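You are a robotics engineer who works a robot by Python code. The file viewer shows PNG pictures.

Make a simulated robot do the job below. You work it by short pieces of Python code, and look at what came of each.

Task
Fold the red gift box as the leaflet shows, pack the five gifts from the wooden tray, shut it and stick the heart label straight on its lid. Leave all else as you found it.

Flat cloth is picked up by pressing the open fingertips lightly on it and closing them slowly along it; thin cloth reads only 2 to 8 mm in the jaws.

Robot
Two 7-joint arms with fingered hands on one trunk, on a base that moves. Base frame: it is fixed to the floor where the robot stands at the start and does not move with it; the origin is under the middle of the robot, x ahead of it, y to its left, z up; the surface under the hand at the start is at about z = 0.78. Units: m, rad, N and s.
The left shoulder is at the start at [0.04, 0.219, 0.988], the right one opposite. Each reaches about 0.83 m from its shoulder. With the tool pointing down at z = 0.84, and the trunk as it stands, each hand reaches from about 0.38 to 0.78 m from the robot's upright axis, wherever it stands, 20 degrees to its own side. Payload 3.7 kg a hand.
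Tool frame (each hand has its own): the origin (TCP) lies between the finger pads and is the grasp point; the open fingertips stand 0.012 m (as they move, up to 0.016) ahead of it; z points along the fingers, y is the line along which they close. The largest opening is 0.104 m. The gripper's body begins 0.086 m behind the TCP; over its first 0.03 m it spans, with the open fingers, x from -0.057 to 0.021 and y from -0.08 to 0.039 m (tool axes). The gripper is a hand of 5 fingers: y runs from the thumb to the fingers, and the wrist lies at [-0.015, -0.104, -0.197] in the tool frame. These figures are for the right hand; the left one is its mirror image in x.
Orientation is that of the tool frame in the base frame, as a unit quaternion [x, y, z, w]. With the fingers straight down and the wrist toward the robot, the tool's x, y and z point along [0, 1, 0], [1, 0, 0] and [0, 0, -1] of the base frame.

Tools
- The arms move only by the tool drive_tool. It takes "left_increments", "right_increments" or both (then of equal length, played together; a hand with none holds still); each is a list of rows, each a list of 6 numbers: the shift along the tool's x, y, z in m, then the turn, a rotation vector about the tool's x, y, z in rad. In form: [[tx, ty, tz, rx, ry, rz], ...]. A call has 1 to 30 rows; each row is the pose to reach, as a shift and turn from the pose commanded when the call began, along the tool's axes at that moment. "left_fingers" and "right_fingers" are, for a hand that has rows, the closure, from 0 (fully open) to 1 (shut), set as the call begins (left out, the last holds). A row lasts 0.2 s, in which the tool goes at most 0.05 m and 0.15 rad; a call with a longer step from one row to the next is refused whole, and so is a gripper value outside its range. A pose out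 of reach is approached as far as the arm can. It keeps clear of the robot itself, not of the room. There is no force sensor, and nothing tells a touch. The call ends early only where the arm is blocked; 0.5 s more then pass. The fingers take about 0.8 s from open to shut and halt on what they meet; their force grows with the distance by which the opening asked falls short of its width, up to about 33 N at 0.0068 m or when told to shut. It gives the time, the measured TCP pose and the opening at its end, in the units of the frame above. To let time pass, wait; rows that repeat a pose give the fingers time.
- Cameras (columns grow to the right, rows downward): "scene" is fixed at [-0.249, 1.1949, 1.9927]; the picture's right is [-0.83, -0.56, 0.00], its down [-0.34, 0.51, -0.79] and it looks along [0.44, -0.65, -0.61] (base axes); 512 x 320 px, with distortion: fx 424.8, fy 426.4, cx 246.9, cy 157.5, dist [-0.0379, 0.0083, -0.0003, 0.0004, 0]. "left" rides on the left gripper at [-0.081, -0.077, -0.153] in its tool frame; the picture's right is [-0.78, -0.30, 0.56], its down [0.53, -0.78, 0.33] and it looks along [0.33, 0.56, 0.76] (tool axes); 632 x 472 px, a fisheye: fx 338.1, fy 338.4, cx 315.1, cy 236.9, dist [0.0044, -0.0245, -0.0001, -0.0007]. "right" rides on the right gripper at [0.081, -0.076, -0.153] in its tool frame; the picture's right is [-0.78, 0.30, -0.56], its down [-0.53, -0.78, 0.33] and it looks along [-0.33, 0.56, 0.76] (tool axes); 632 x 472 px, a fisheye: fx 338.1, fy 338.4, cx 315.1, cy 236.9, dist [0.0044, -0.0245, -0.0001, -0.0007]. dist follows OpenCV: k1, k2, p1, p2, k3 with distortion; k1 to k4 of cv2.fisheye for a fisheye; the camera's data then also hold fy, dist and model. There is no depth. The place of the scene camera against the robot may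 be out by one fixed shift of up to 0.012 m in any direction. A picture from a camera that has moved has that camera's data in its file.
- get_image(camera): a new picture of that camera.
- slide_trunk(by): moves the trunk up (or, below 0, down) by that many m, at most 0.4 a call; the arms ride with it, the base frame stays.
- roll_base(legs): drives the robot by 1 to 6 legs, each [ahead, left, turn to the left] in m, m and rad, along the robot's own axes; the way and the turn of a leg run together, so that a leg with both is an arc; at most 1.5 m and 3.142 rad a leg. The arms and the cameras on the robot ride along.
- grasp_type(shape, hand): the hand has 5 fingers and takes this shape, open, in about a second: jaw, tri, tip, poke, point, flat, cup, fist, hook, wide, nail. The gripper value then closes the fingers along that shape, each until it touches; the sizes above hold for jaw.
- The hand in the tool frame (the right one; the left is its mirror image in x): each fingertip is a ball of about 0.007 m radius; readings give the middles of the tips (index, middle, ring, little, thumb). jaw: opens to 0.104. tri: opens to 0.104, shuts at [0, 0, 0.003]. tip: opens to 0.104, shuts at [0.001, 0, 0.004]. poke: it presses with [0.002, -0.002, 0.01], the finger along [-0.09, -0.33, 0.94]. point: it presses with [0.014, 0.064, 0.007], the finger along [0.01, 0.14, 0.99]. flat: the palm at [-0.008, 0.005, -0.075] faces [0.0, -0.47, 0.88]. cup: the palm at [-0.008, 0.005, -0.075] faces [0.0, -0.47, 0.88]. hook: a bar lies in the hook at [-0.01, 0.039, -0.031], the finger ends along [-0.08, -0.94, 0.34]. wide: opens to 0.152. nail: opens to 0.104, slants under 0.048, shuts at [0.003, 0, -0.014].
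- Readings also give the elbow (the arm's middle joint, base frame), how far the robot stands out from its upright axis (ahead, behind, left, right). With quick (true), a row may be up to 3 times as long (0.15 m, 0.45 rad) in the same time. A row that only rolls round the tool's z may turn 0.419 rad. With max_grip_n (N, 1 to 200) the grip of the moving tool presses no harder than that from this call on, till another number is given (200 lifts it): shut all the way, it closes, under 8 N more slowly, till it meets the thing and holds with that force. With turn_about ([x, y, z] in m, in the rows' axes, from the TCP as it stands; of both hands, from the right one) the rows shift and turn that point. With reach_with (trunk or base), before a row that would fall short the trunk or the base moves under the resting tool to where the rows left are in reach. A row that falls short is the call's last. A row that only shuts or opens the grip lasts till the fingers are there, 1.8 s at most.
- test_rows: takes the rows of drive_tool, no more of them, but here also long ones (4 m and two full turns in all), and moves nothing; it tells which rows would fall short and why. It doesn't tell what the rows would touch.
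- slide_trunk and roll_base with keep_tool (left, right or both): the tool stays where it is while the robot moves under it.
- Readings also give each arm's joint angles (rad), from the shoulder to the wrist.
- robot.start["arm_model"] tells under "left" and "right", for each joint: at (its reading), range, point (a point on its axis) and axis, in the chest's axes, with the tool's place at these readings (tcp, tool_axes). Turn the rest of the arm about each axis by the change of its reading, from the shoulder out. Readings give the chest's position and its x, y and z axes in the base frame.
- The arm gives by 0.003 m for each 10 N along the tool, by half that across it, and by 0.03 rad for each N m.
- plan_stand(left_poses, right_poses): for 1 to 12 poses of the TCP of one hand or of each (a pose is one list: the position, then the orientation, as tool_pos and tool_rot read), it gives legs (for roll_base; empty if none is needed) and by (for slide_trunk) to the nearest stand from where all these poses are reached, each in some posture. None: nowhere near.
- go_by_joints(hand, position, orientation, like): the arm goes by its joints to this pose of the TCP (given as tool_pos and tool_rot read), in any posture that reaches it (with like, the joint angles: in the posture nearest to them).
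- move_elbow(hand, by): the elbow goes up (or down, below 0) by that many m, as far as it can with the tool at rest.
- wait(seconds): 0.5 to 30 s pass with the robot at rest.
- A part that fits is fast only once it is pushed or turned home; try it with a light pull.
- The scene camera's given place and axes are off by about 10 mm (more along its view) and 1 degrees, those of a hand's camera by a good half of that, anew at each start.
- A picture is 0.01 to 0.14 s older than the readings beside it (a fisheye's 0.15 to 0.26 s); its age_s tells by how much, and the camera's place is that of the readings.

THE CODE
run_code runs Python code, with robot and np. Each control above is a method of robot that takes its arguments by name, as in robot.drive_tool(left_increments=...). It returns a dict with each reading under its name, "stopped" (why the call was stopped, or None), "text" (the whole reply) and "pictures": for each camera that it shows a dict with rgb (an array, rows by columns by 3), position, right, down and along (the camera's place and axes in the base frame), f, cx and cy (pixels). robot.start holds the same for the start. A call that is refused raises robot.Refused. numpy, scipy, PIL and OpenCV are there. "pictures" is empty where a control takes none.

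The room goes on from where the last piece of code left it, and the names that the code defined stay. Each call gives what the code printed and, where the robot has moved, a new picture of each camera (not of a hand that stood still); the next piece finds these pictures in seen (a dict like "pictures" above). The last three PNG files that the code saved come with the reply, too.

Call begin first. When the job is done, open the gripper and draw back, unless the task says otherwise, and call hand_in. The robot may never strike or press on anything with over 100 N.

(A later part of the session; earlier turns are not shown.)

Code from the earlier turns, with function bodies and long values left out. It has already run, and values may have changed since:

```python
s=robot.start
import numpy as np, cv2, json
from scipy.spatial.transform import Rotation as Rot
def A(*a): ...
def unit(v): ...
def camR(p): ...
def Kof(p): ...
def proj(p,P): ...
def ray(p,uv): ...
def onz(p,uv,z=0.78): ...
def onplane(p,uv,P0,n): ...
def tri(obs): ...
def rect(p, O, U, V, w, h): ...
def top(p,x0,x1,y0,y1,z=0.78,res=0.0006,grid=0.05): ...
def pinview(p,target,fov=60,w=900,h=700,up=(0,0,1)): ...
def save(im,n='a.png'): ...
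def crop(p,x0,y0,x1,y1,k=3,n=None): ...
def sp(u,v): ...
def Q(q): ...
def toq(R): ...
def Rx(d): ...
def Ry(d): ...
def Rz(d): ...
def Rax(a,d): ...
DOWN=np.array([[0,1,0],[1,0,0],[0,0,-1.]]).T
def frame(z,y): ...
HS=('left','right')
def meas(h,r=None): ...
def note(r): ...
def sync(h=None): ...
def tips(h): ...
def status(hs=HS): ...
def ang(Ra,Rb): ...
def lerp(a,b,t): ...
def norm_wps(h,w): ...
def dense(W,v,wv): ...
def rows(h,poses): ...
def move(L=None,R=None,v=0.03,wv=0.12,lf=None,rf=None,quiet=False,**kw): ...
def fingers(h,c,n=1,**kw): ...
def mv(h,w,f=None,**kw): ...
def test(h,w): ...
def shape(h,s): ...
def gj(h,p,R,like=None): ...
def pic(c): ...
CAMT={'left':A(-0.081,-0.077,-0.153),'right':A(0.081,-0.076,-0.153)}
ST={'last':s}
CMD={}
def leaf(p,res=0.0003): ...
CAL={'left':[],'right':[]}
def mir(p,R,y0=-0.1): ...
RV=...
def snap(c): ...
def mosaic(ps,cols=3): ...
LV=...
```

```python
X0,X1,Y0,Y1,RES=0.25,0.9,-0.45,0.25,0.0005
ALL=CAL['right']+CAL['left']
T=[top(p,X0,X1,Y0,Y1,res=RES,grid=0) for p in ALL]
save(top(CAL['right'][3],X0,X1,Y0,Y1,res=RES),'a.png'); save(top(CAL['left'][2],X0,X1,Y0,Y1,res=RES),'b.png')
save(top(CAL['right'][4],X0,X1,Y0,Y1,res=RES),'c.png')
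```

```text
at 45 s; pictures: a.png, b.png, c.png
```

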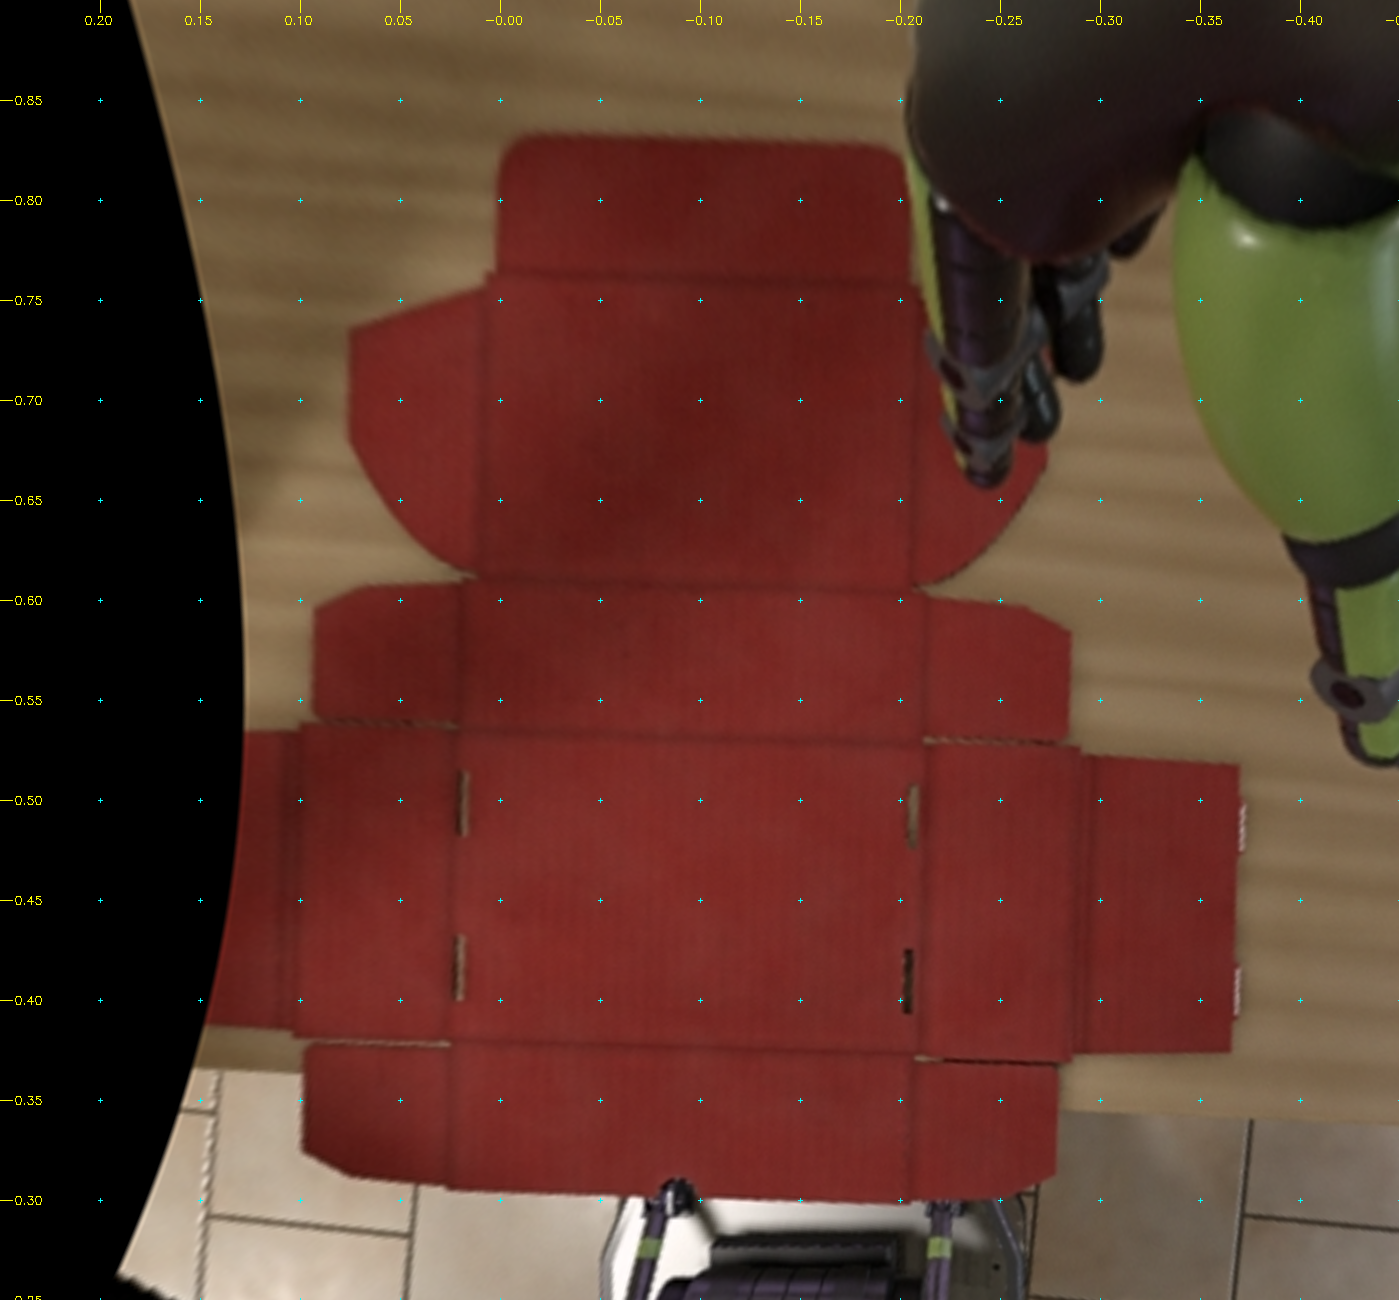

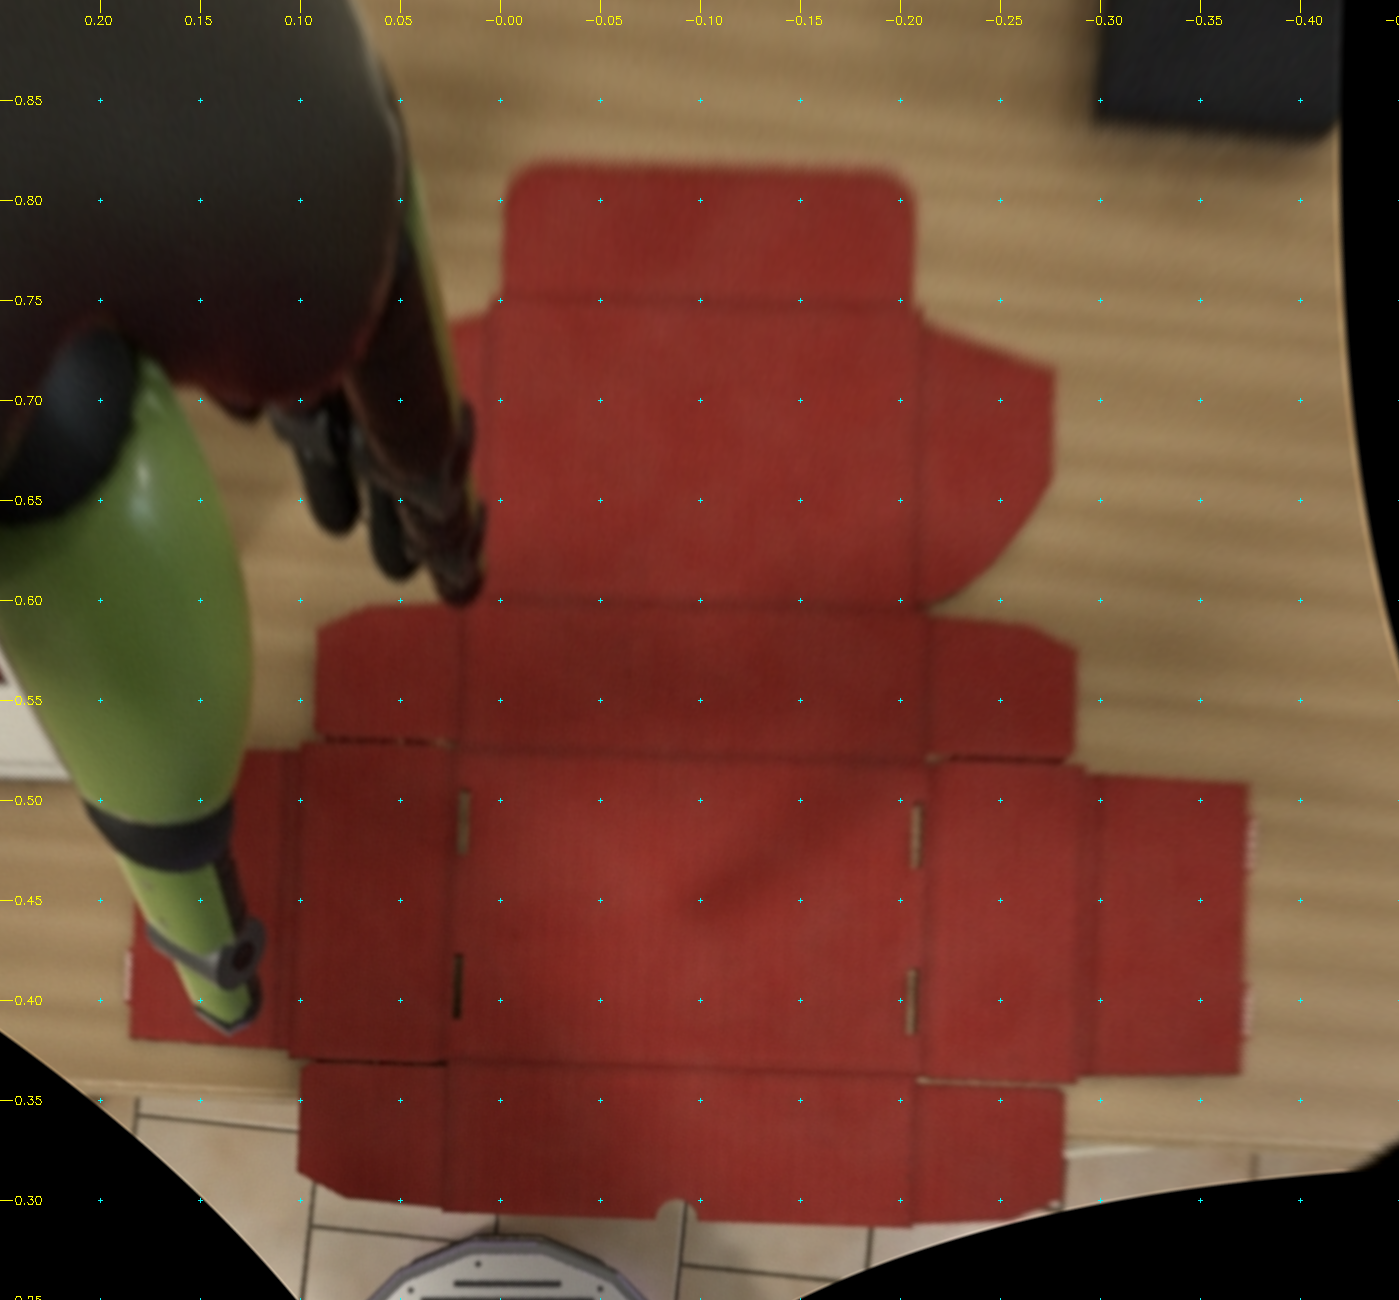

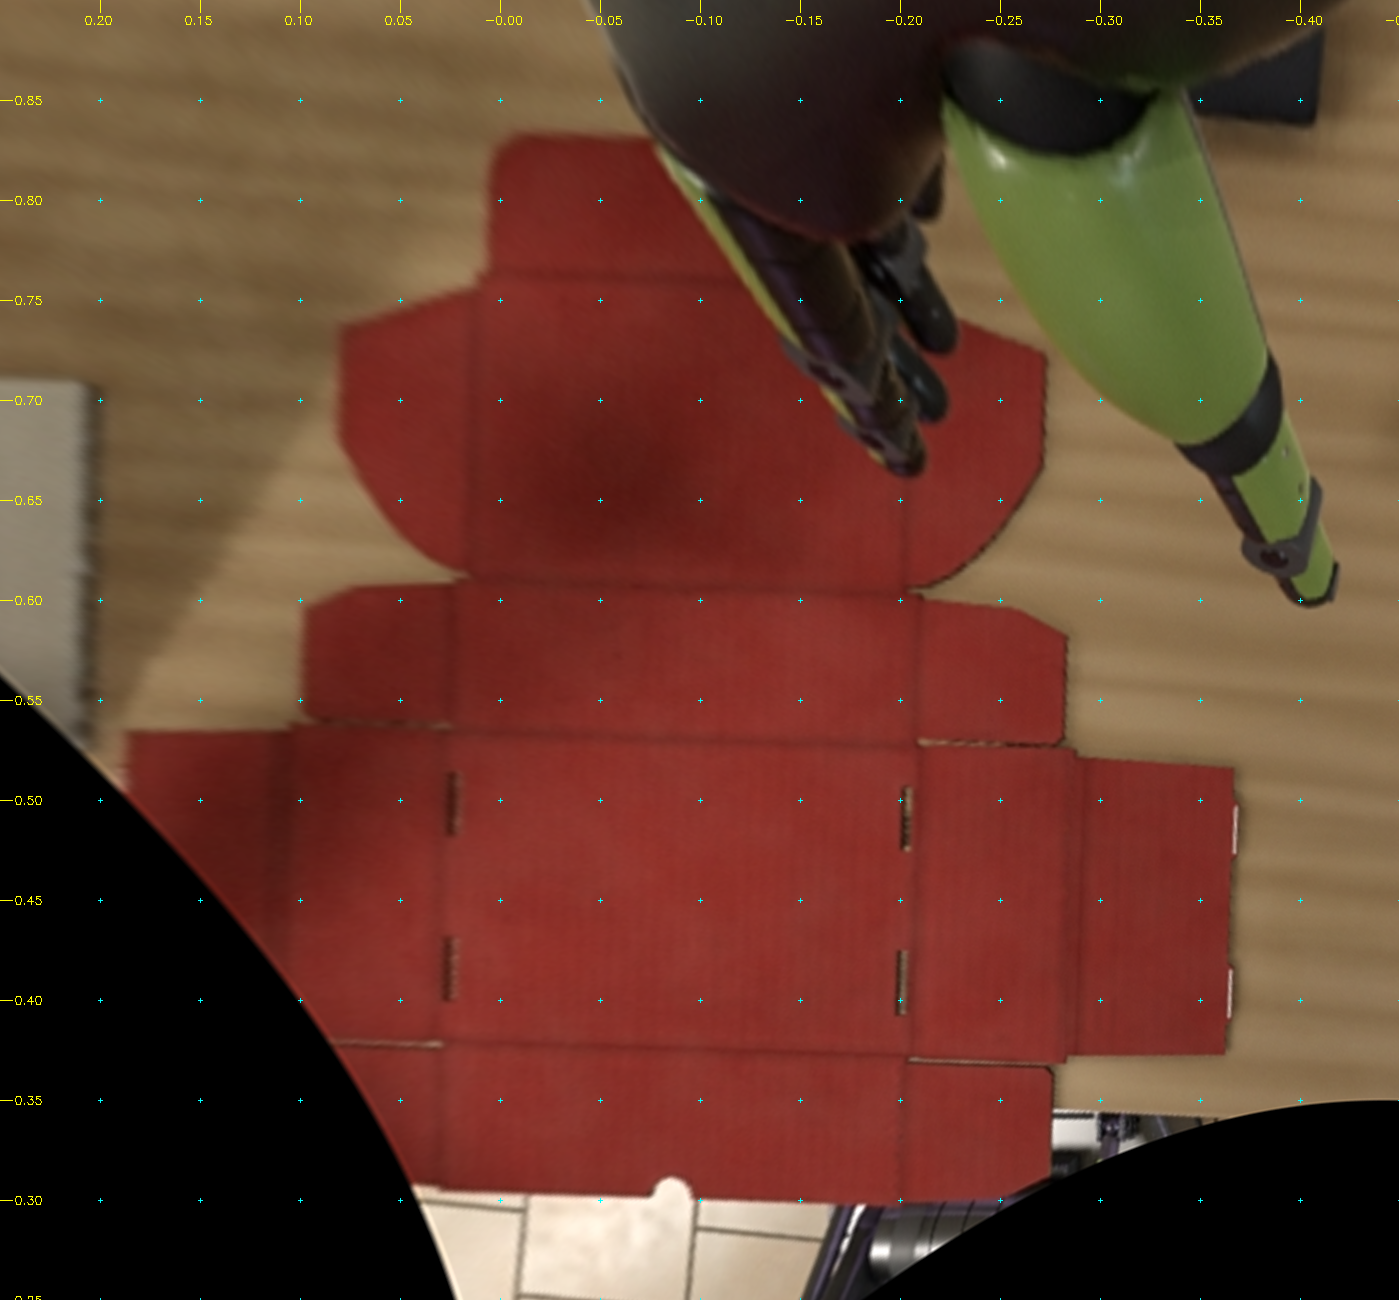

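```python
from scipy.optimize import least_squares
def redness(im):
    f=im.astype(np.float32); return (f[...,0]-f[...,1])/(f[...,0]+f[...,1]+8)
feat={'earLf':(4,341,327),'earRf':(4,1046,354),'notchL':(4,466,577),'notchR':(4,912,591),'tabBL':(4,305,607),'tabBR':(4,1066,635),
'innRb':(4,1234,768),'innRf':(4,1226,1053),'innLb':(4,127,732),'slotLb':(4,453,803),'slotLf':(4,450,968),'slotRb':(4,907,818),'slotRf':(4,902,982),
'cutRb':(4,1072,746),'cutLb':(4,300,721),'lidL':(4,484,272),'flapL':(4,497,143),'flapR':(8,907,180),'lidR':(8,920,314),'innLf':(8,130,1038),'cutLf':(8,294,1060),'thumb':(8,676,1208),'tabFL':(8,298,1171),'cutRf':(4,1058,1063)}
RT=[cv2.GaussianBlur(redness(t),(0,0),1.5) for t in T]
def t2w(u,v): return A(X1-v*RES,Y1-u*RES,0.78)
obs=[]; names=list(feat); hw=42; sr=45
for n,(k,u,v) in feat.items():
    tp=RT[k][v-hw:v+hw+1,u-hw:u+hw+1]; got=[]
    for i in range(len(T)):
        a0,b0=max(0,v-hw-sr),max(0,u-hw-sr)
        reg=RT[i][a0:v+hw+sr+1,b0:u+hw+sr+1]
        m=cv2.matchTemplate(reg,tp,cv2.TM_CCOEFF_NORMED); _,mx,_,(x,y)=cv2.minMaxLoc(m)
        uu,vv=b0+x+hw,a0+y+hw
        patch=T[i][vv-hw:vv+hw,uu-hw:uu+hw]
        if mx>(0.8 if 'slot' in n else 0.92) and (patch.sum(2)<10).mean()<0.002 and 0<x<m.shape[1]-1 and 0<y<m.shape[0]-1:
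            obs.append((i,names.index(n),proj(ALL[i],t2w(uu,vv))[0])); got.append(i)
    print(n,got)
def corr(p,c):
    # c: 6-vector in camera frame (shift, rotvec)
    q=dict(p); R=camR(p); q['position']=p['position']+R@c[:3]; R2=R@Rot.from_rotvec(c[3:6]).as_matrix()
    q['right'],q['down'],q['along']=R2.T; return q
Xi=np.array([t2w(u,v) for k,u,v in feat.values()])
def res(x):
    C={'right':x[:6],'left':x[6:12]}; X=x[12:12+3*len(names)].reshape(-1,3); E=x[12+3*len(names):].reshape(-1,6)
    ps=[corr(corr(p,C[p['cam']]),E[i]) for i,p in enumerate(ALL)]
    r=[(proj(ps[i],X[j])[0]-uv)/0.6 for i,j,uv in obs]
    return np.r_[np.concatenate(r),x[:12]/np.tile([.004]*3+[.008]*3,2),(E/A([.0005]*3+[.0015]*3)).ravel(),(X[:,2]-X[:,2].mean())/0.003]
sol=least_squares(res,np.r_[np.zeros(12),Xi.ravel(),np.zeros(6*len(ALL))],loss='soft_l1',x_scale=0.001)
x=sol.x; print(x[:6],x[6:12]); XF=x[12:12+3*len(names)].reshape(-1,3)
for n,p in zip(names,XF): print(n,p)
print(np.sqrt(np.mean(res(x)[:2*len(obs)]**2))*0.6, np.round(x[12+3*len(names):].reshape(-1,6)*1000,1))
```

```text
earLf [0, 1, 2, 3, 4, 5, 6, 7, 9, 11]
earRf [0, 1, 4, 5, 6, 7, 8, 9, 10, 11]
notchL [0, 1, 2, 3, 4, 5, 6, 7, 9, 11]
notchR [0, 1, 3, 4, 7, 8, 9, 10, 11]
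tabBL [0, 1, 2, 3, 4, 5, 6, 7, 8, 9]
tabBR [0, 1, 2, 3, 4, 7, 8, 9, 10, 11]
innRb [0, 1, 3, 4, 8, 9, 10]
innRf [0, 1, 3, 4, 5, 8, 9, 10]
innLb [2, 6, 7]
slotLb [0, 1, 2, 3, 4, 5, 6, 7, 8, 9, 10, 11]
slotLf [2, 3, 4, 5, 6, 7, 8, 10]
slotRb [0, 1, 2, 3, 4, 5, 7, 8, 9, 10, 11]
slotRf [0, 1, 2, 3, 4, 8, 9, 10, 11]
cutRb [0, 1, 2, 3, 4, 7, 8, 9, 10, 11]
cutLb [0, 1, 2, 3, 4, 5, 6, 7, 8, 9, 10]
lidL [0, 1, 2, 3, 4, 5, 6, 7, 8, 11]
flapL [0, 1, 2, 3, 4, 5, 6, 7, 8, 11]
flapR [0, 1, 2, 3, 5, 6, 7, 8, 9, 11]
lidR [0, 1, 5, 6, 7, 8, 9, 10, 11]
innLf [2, 6, 7, 8, 9, 11]
cutLf [2, 3, 6, 7, 8, 9, 10, 11]
thumb [1, 2, 3, 4, 5, 7, 8, 9, 11]
tabFL [2, 3, 6, 7, 8, 9, 10]
cutRf [0, 1, 2, 3, 4, 5, 8, 9, 10]
[-0.003   0.0021 -0.0079 -0.0019 -0.0066  0.0009] [ 0.0016  0.0009 -0.0022  0.0001 -0.0091  0.0014]
earLf [0.7304 0.076  0.7793]
earRf [ 0.7187 -0.2772  0.7777]
notchL [0.6056 0.0157 0.778 ]
notchR [ 0.5994 -0.2094  0.7775]
tabBL [0.5901 0.0955 0.7787]
tabBR [ 0.5769 -0.2876  0.7784]
innRb [ 0.5093 -0.3732  0.7782]
innRf [ 0.3643 -0.3692  0.7784]
innLb [0.5266 0.1856 0.7786]
slotLb [0.491  0.0236 0.7778]
slotLf [0.4069 0.0257 0.7777]
slotRb [ 0.4836 -0.2071  0.778 ]
slotRf [ 0.3999 -0.2045  0.7781]
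cutRb [ 0.5205 -0.2906  0.7777]
cutLb [0.5321 0.0984 0.7789]
lidL [0.7586 0.0048 0.7788]
flapL [ 0.8229 -0.0025  0.7789]
flapR [ 0.8174 -0.2029  0.779 ]
lidR [ 0.75   -0.2102  0.7778]
innLf [0.3812 0.1897 0.778 ]
cutLf [0.3699 0.1065 0.7781]
thumb [ 0.2957 -0.0866  0.7784]
tabFL [0.3135 0.104  0.7788]
cutRf [ 0.3588 -0.2835  0.7778]
0.8625410779828024 [[-0.1 -0.2  0.   0.4 -0.9  0.4]
 [-0.1 -0.  -0.1 -0.2 -0.8  0.3]
 [ 0.2  0.  -0.1 -0.2  0.3  0. ]
 [-0.1  0.1  0.2 -0.8  0.1  0.7]
 [ 0.   0.4 -0.4 -0.   0.4 -0.8]
 [ 0.1 -0.2  0.3  0.8  0.6 -0.5]
 [ 0.1 -0.1  0.2  0.1 -0.1  0.5]
 [ 0.1  0.1 -0.1 -0.9  0.5 -0.3]
 [-0.1  0.3 -0.3 -0.8 -0.8  0.1]
 [ 0.3 -0.3  0.   2.   0.8 -0.4]
 [ 0.1  0.  -0.3  0.6  0.8  0.7]
 [-0.5 -0.1  0.4 -0.4 -2.4 -0.5]]
at 45 s; pictures: none, as the robot has not moved
```

```python
CC={'right':x[:6].copy(),'left':x[6:12].copy(),'scene':np.zeros(6)}
def fix(p,c=None): 
    c=c or p['cam']; q=corr(p,CC[c]); q['cam']=c; return q
def snap(c,w=True):
    if w: note(robot.wait(seconds=0.5))
    p=pic(c); p['cam']=c
    if c!='scene': p['tool']=meas(c)
    return fix(p)
ZB=0.778
FA=[fix(p) for p in ALL]
# blank frame
u=unit((XF[names.index('slotLb')]+XF[names.index('slotLf')])-(XF[names.index('slotRb')]+XF[names.index('slotRf')])); 
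yaw=np.degrees(np.arctan2(-u[0],u[1])); Cb=np.mean([XF[names.index(n)] for n in ('slotLb','slotLf','slotRb','slotRf')],0); print(yaw,Cb)
Rb=Rz(yaw)
def topb(p,C,R,x0,x1,y0,y1,z=0,res=0.0005,g=0.02):
    w=int((y1-y0)/res); h=int((x1-x0)/res)
    return rect(p,C+R@A(x1,y1,z),R@A(0,-res,0),R@A(-res,0,0),w,h)
stack=np.array([topb(p,Cb,Rb,-0.17,0.4,-0.3,0.3) for p in FA]).astype(float)
valid=(stack.sum(3)>20)&((stack[...,0]-stack[...,1])>12)
st=np.where(valid[...,None],stack,np.nan); med=np.nan_to_num(np.nanmedian(st,0)).astype(np.uint8)
save(med,'a.png')
S0=dict(s['pictures']['scene']); S1=pic('scene')
print(proj(S0,XF).round(0).tolist())
import pickle; pickle.dump(dict(CC=CC,XF=XF,names=names),open('cal.pkl','wb'))
```

```text
-1.7846797395819574 [ 0.4453 -0.0906  0.7779]
code14:20: RuntimeWarning: All-NaN slice encountered
  st=np.where(valid[...,None],stack,np.nan); med=np.nan_to_num(np.nanmedian(st,0)).astype(np.uint8)
[[206.0, 169.0], [251.0, 132.0], [236.0, 172.0], [264.0, 147.0], [228.0, 183.0], [277.0, 141.0], [297.0, 137.0], [323.0, 147.0], [228.0, 200.0], [257.0, 182.0], [273.0, 190.0], [285.0, 156.0], [300.0, 162.0], [287.0, 144.0], [239.0, 188.0], [210.0, 158.0], [201.0, 153.0], [227.0, 133.0], [238.0, 137.0], [257.0, 215.0], [270.0, 204.0], [309.0, 185.0], [283.0, 209.0], [316.0, 156.0]]
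at 45 s; pictures: a.png
```

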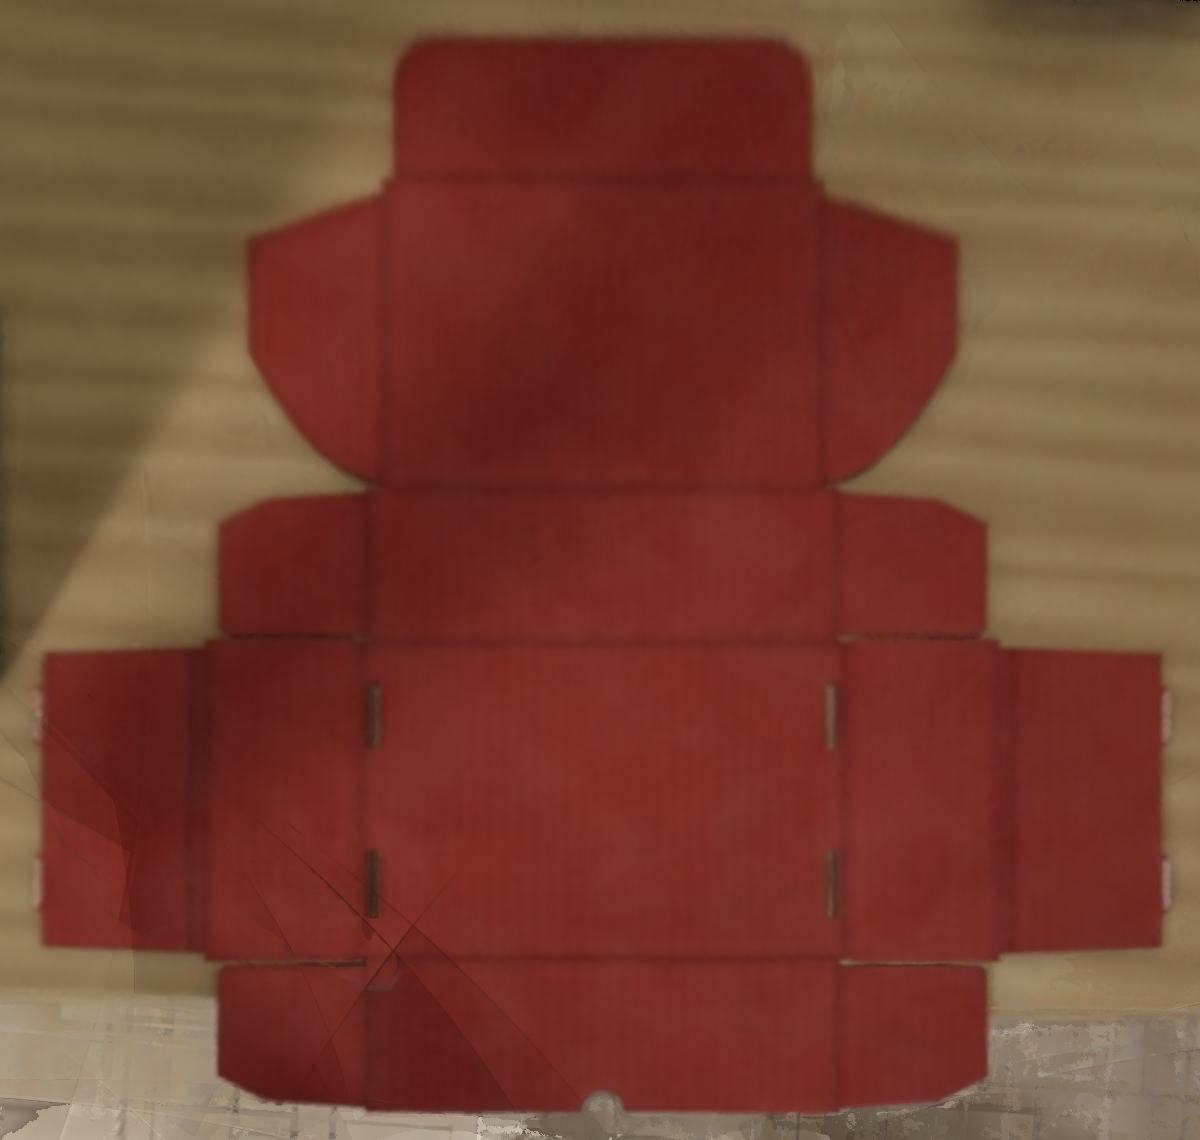

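```python
lib3=r'''
AM=robot.start['arm_model']
def chest():
    r=ST['last']; return A(r['chest position']),A(r['chest axes']).T
def fk(h,q,ch=None):
    m=AM[h]; c,Rc=ch or chest(); R=np.eye(3); t=np.zeros(3); pts=[]; axs=[]
    for i in range(7):
        a=unit(m['axis'][i]); p=A(m['point'][i]); pts.append(c+Rc@(R@p+t)); axs.append(Rc@R@a)
        Ri=Rot.from_rotvec(a*(q[i]-m['at'][i])).as_matrix(); t=t+R@(p-Ri@p); R=R@Ri
    U,_,Vt=np.linalg.svd(A(m['tool_axes']).T)
    return c+Rc@(R@A(m['tcp'])+t),Rc@R@(U@Vt),np.array(pts),np.array(axs)
def ik(h,p,R,q0,ch=None,it=80,mid=0.0):
    q=A(q0).copy(); lim=A(AM[h]['range'])
    for k in range(it):
        P,Rr,pts,axs=fk(h,q,ch); e=np.r_[A(p)-P,0.3*Rot.from_matrix(R@Rr.T).as_rotvec()]
        if np.linalg.norm(e)<2e-4 and (mid==0 or k>25): break
        J=np.vstack([np.cross(axs,P-pts).T,0.3*axs.T]); Ji=J.T@np.linalg.inv(J@J.T+1e-4*np.eye(6)); dq=Ji@e
        if mid:
            u=(q-lim.mean(1))/(lim[:,1]-lim[:,0])*2; dq+=(np.eye(7)-Ji@J)@(-mid*u**3)
        dq*=min(1,0.3/(np.abs(dq).max()+1e-9)); q=np.clip(q+dq,lim[:,0]+.02,lim[:,1]-.02)
    return q,np.linalg.norm(e)
def qnow(h): return A(ST['last'][h+'_joint angles'])
'''
open('lib3.py','w').write(lib3); exec(lib3)
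for h in HS:
    P,R,pts,axs=fk(h,qnow(h)); print(P,meas(h)[0],ang(R,meas(h)[1])); print(pts)
move(L=[([0.47,0.12,0.98],Rz(-70)@DOWN@Rx(-25))],v=0.04)
move(R=[([0.50,-0.2,1.0],DOWN)],v=0.04)
```

```text
[ 0.4187 -0.0252  0.9002] [ 0.4195 -0.0279  0.8987] 0.001246149776233689
[[ 0.0395  0.152   1.0766]
 [ 0.0395  0.2206  1.0765]
 [ 0.1322  0.2415  1.0819]
 [ 0.3528  0.2709  1.0949]
 [ 0.3537  0.1751  1.0966]
 [ 0.3139 -0.02    1.0977]
 [ 0.3467 -0.017   1.0537]]
[ 0.4203 -0.447   1.0522] [ 0.422  -0.4508  1.0495] 0.0038796586423470664
[[ 0.0395 -0.1492  1.0764]
 [ 0.0395 -0.2177  1.0764]
 [ 0.0436 -0.3127  1.0815]
 [ 0.0706 -0.5328  1.1038]
 [ 0.1524 -0.5231  1.1528]
 [ 0.3155 -0.462   1.2492]
 [ 0.3486 -0.4621  1.2054]]
left pos [0.4713 0.122  0.9783] err mm [ 1.3  2.  -1.7] ang [ 0.2  0.3 -0. ] w 0.1037 q [ 1.46  1.07 -1.31  1.88  2.11 -0.78 -0.6 ] el [0.21 0.49 1.06]
right pos [ 0.5014 -0.1982  1.0008] err mm [1.4 1.8 0.8] ang [ 0.3 -0.2 -0.2] w 0.1036 q [-0.86  2.29  1.09  1.95  1.45 -1.16  1.12] el [ 0.21 -0.45  1.21]
at 50 s; pictures: scene, right, left
```

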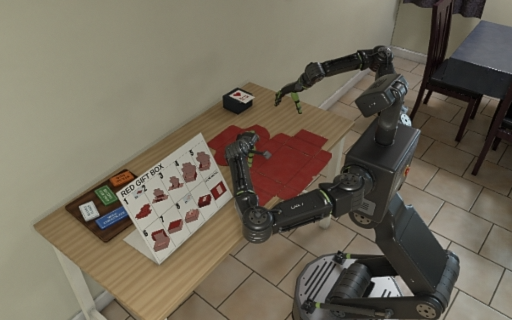

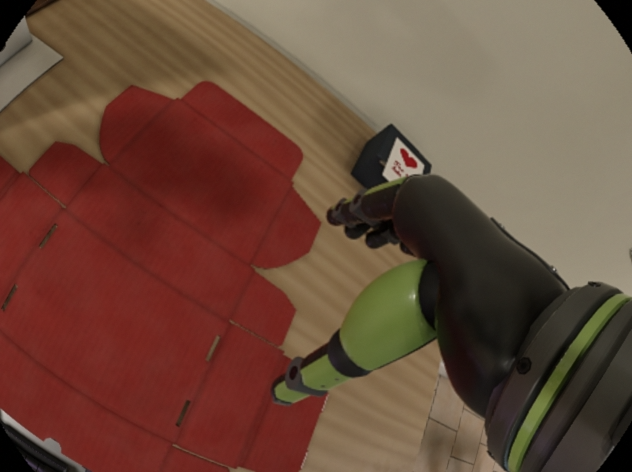

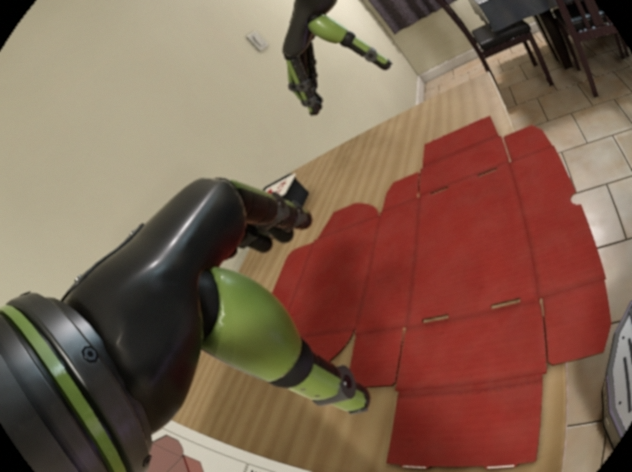

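```python
Rl=Rz(-62)@DOWN@Rx(-58)
pl=A(0.42,0.16,1.08)-Rl@CAMT['left']; print(pl, test('left',[(pl,Rl)]))
move(L=[(pl,Rl)],v=0.04)
SH={}
def handview(p,h='right'):
    P,R=meas(h)
    return rect(p,P+R@A(0,0.13,-0.2),R@A(0,-0.0005,0),R@A(0,0,0.0005),560,480)
ims=[]
def rec(n):
    p=snap('left'); SH[n]=(p,meas('right'),A(ST['last']['right_fingertips'])); im=handview(p).copy()
    for t in SH[n][2]: cv2.circle(im,(int((0.13-t[1])/0.0005),int((t[2]+0.2)/0.0005)),3,(255,0,0),-1)
    for y in np.arange(-0.1,0.13,0.05):
        for z in np.arange(-0.2,0.04,0.05): cv2.drawMarker(im,(int(round((0.13-y)/0.0005)),int(round((z+0.2)/0.0005))),(0,255,255),0,6)
    cv2.putText(im,n,(5,20),0,0.7,(255,255,0),2); ims.append(im); print(n,ST['last']['right_grip_width'],SH[n][2].tolist())
rec('jaw0'); fingers('right',0.5,quiet=True); rec('jaw.5'); fingers('right',1,quiet=True); rec('jaw1')
save(mosaic(ims))
```

```text
[0.5716 0.0474 1.0642] every row is in reach
left fingertips at the last pose, as now bent (base frame): [[0.583, 0.016, 1.11], [0.598, 0.023, 1.11], [0.612, 0.034, 1.113], [0.617, 0.056, 1.121], [0.558, 0.075, 1.011]]
left pos [0.5726 0.0496 1.0626] err mm [ 1.   2.2 -1.6] ang [0.1 0.3 0.2] w 0.1037 q [ 1.2   0.79 -1.01  1.66  2.32 -0.38 -0.92] el [0.26 0.43 1.  ]
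jaw0 0.1036 [[0.0056, 0.0581, 0.0023], [-0.0113, 0.0594, 0.0034], [-0.0288, 0.0582, 0.0002], [-0.0431, 0.0573, -0.0189], [-0.0002, -0.0586, 0.0019]]
jaw.5 0.0522 [[0.0062, 0.0326, 0.004], [-0.0099, 0.0329, 0.0045], [-0.0267, 0.0341, -0.0002], [-0.042, 0.0362, -0.0124], [-0.0005, -0.0342, 0.0027]]
jaw1 0.0 [[0.0064, 0.0025, 0.0036], [-0.0108, 0.0013, 0.0033], [-0.0267, 0.0039, 0.0015], [-0.043, 0.0055, -0.0122], [-0.0009, 0.0004, -0.0006]]
at 58 s; pictures: scene, right, left, a.png
```

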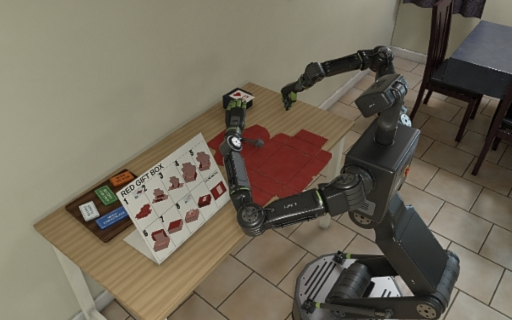

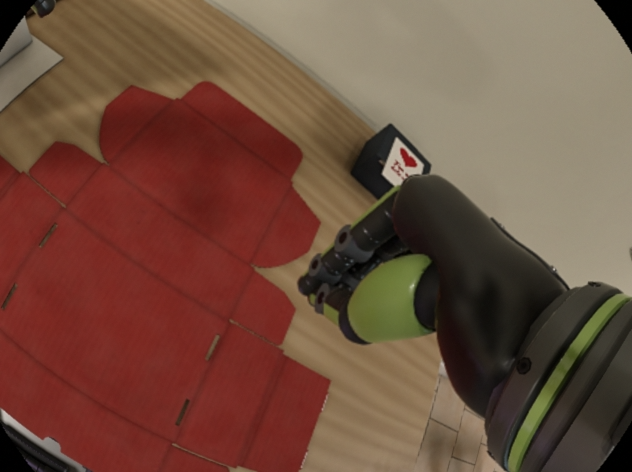

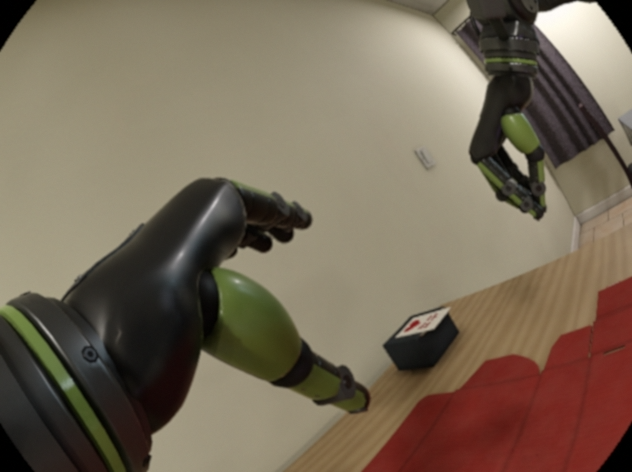

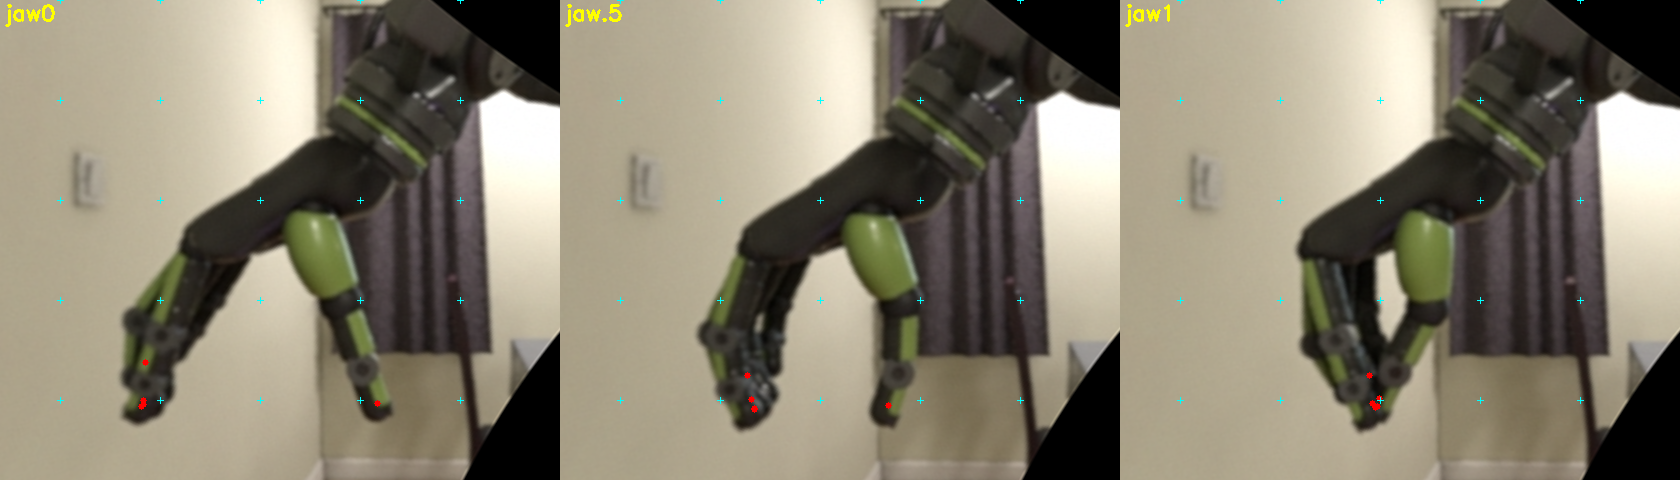

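```python
ims=[]
for sh in ('point','poke','flat','hook','fist','wide'):
    shape('right',sh); rec(sh)
save(mosaic(ims),'a.png'); ims=[]
shape('right','nail'); fingers('right',0.65,quiet=True); rec('nail.65'); fingers('right',1,quiet=True); rec('nail1')
shape('right','tip'); rec('tip0'); fingers('right',1,quiet=True); rec('tip1')
shape('right','tri'); fingers('right',1,quiet=True); rec('tri1'); shape('right','cup'); rec('cup')
save(mosaic(ims),'b.png')
shape('right','jaw')
```

```text
point 0.0962 [[0.0142, 0.0623, 0.0005], [-0.0088, -0.0079, -0.0563], [-0.0242, -0.0104, -0.0632], [-0.0366, -0.01, -0.0654], [0.0168, 0.03, -0.0272]]
poke 0.0 [[0.0017, -0.0001, 0.0028], [-0.0091, -0.004, -0.047], [-0.0255, -0.007, -0.0545], [-0.0364, -0.0095, -0.062], [0.0054, -0.0032, -0.0413]]
flat 0.0 [[0.0104, 0.0946, -0.0207], [-0.011, 0.1058, -0.0207], [-0.0324, 0.0968, -0.0239], [-0.0547, 0.0751, -0.0354], [0.0408, 0.0567, -0.0466]]
hook 0.0399 [[0.0073, 0.0334, -0.0157], [-0.0098, 0.0376, -0.0107], [-0.0279, 0.0302, -0.0151], [-0.047, 0.0208, -0.03], [0.0491, 0.0483, -0.042]]
fist 0.0001 [[0.0053, -0.0058, -0.0576], [-0.0102, -0.0075, -0.0577], [-0.0244, -0.0097, -0.062], [-0.0371, -0.01, -0.0668], [0.0199, 0.0179, -0.0197]]
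wide 0.1519 [[0.0068, 0.0824, -0.0151], [-0.0114, 0.0835, -0.0136], [-0.0269, 0.0829, -0.0169], [-0.0455, 0.0773, -0.0382], [0.0012, -0.0837, -0.0146]]
nail.65 0.0363 [[0.002, 0.0248, -0.0145], [-0.0092, -0.004, -0.0476], [-0.0251, -0.0073, -0.0544], [-0.0366, -0.0082, -0.0622], [0.0012, -0.026, -0.015]]
nail1 0.0 [[0.0046, 0.0027, -0.014], [-0.0093, -0.0037, -0.0507], [-0.0249, -0.0078, -0.0595], [-0.036, -0.0082, -0.0659], [0.0029, -0.0063, -0.0149]]
tip0 0.0999 [[0.0007, 0.0555, 0.0035], [-0.0094, -0.0037, -0.0467], [-0.0248, -0.0066, -0.0553], [-0.0366, -0.0086, -0.0612], [-0.0005, -0.06, 0.0025]]
tip1 0.0 [[0.0029, -0.0062, 0.0009], [-0.0089, -0.0043, -0.0512], [-0.0249, -0.0071, -0.0591], [-0.0361, -0.0079, -0.0653], [-0.0067, 0.0032, -0.0005]]
tri1 0.0 [[0.0077, -0.0005, 0.0025], [-0.0103, -0.0063, -0.0033], [-0.0246, -0.0066, -0.0615], [-0.0358, -0.0066, -0.0664], [0.0003, 0.0071, -0.0024]]
cup 0.0583 [[0.0187, 0.0993, -0.0296], [-0.0089, 0.1099, -0.0231], [-0.0372, 0.101, -0.028], [-0.0645, 0.0769, -0.0406], [0.054, 0.0399, -0.0346]]
at 89 s; pictures: scene, right, a.png, b.png
```

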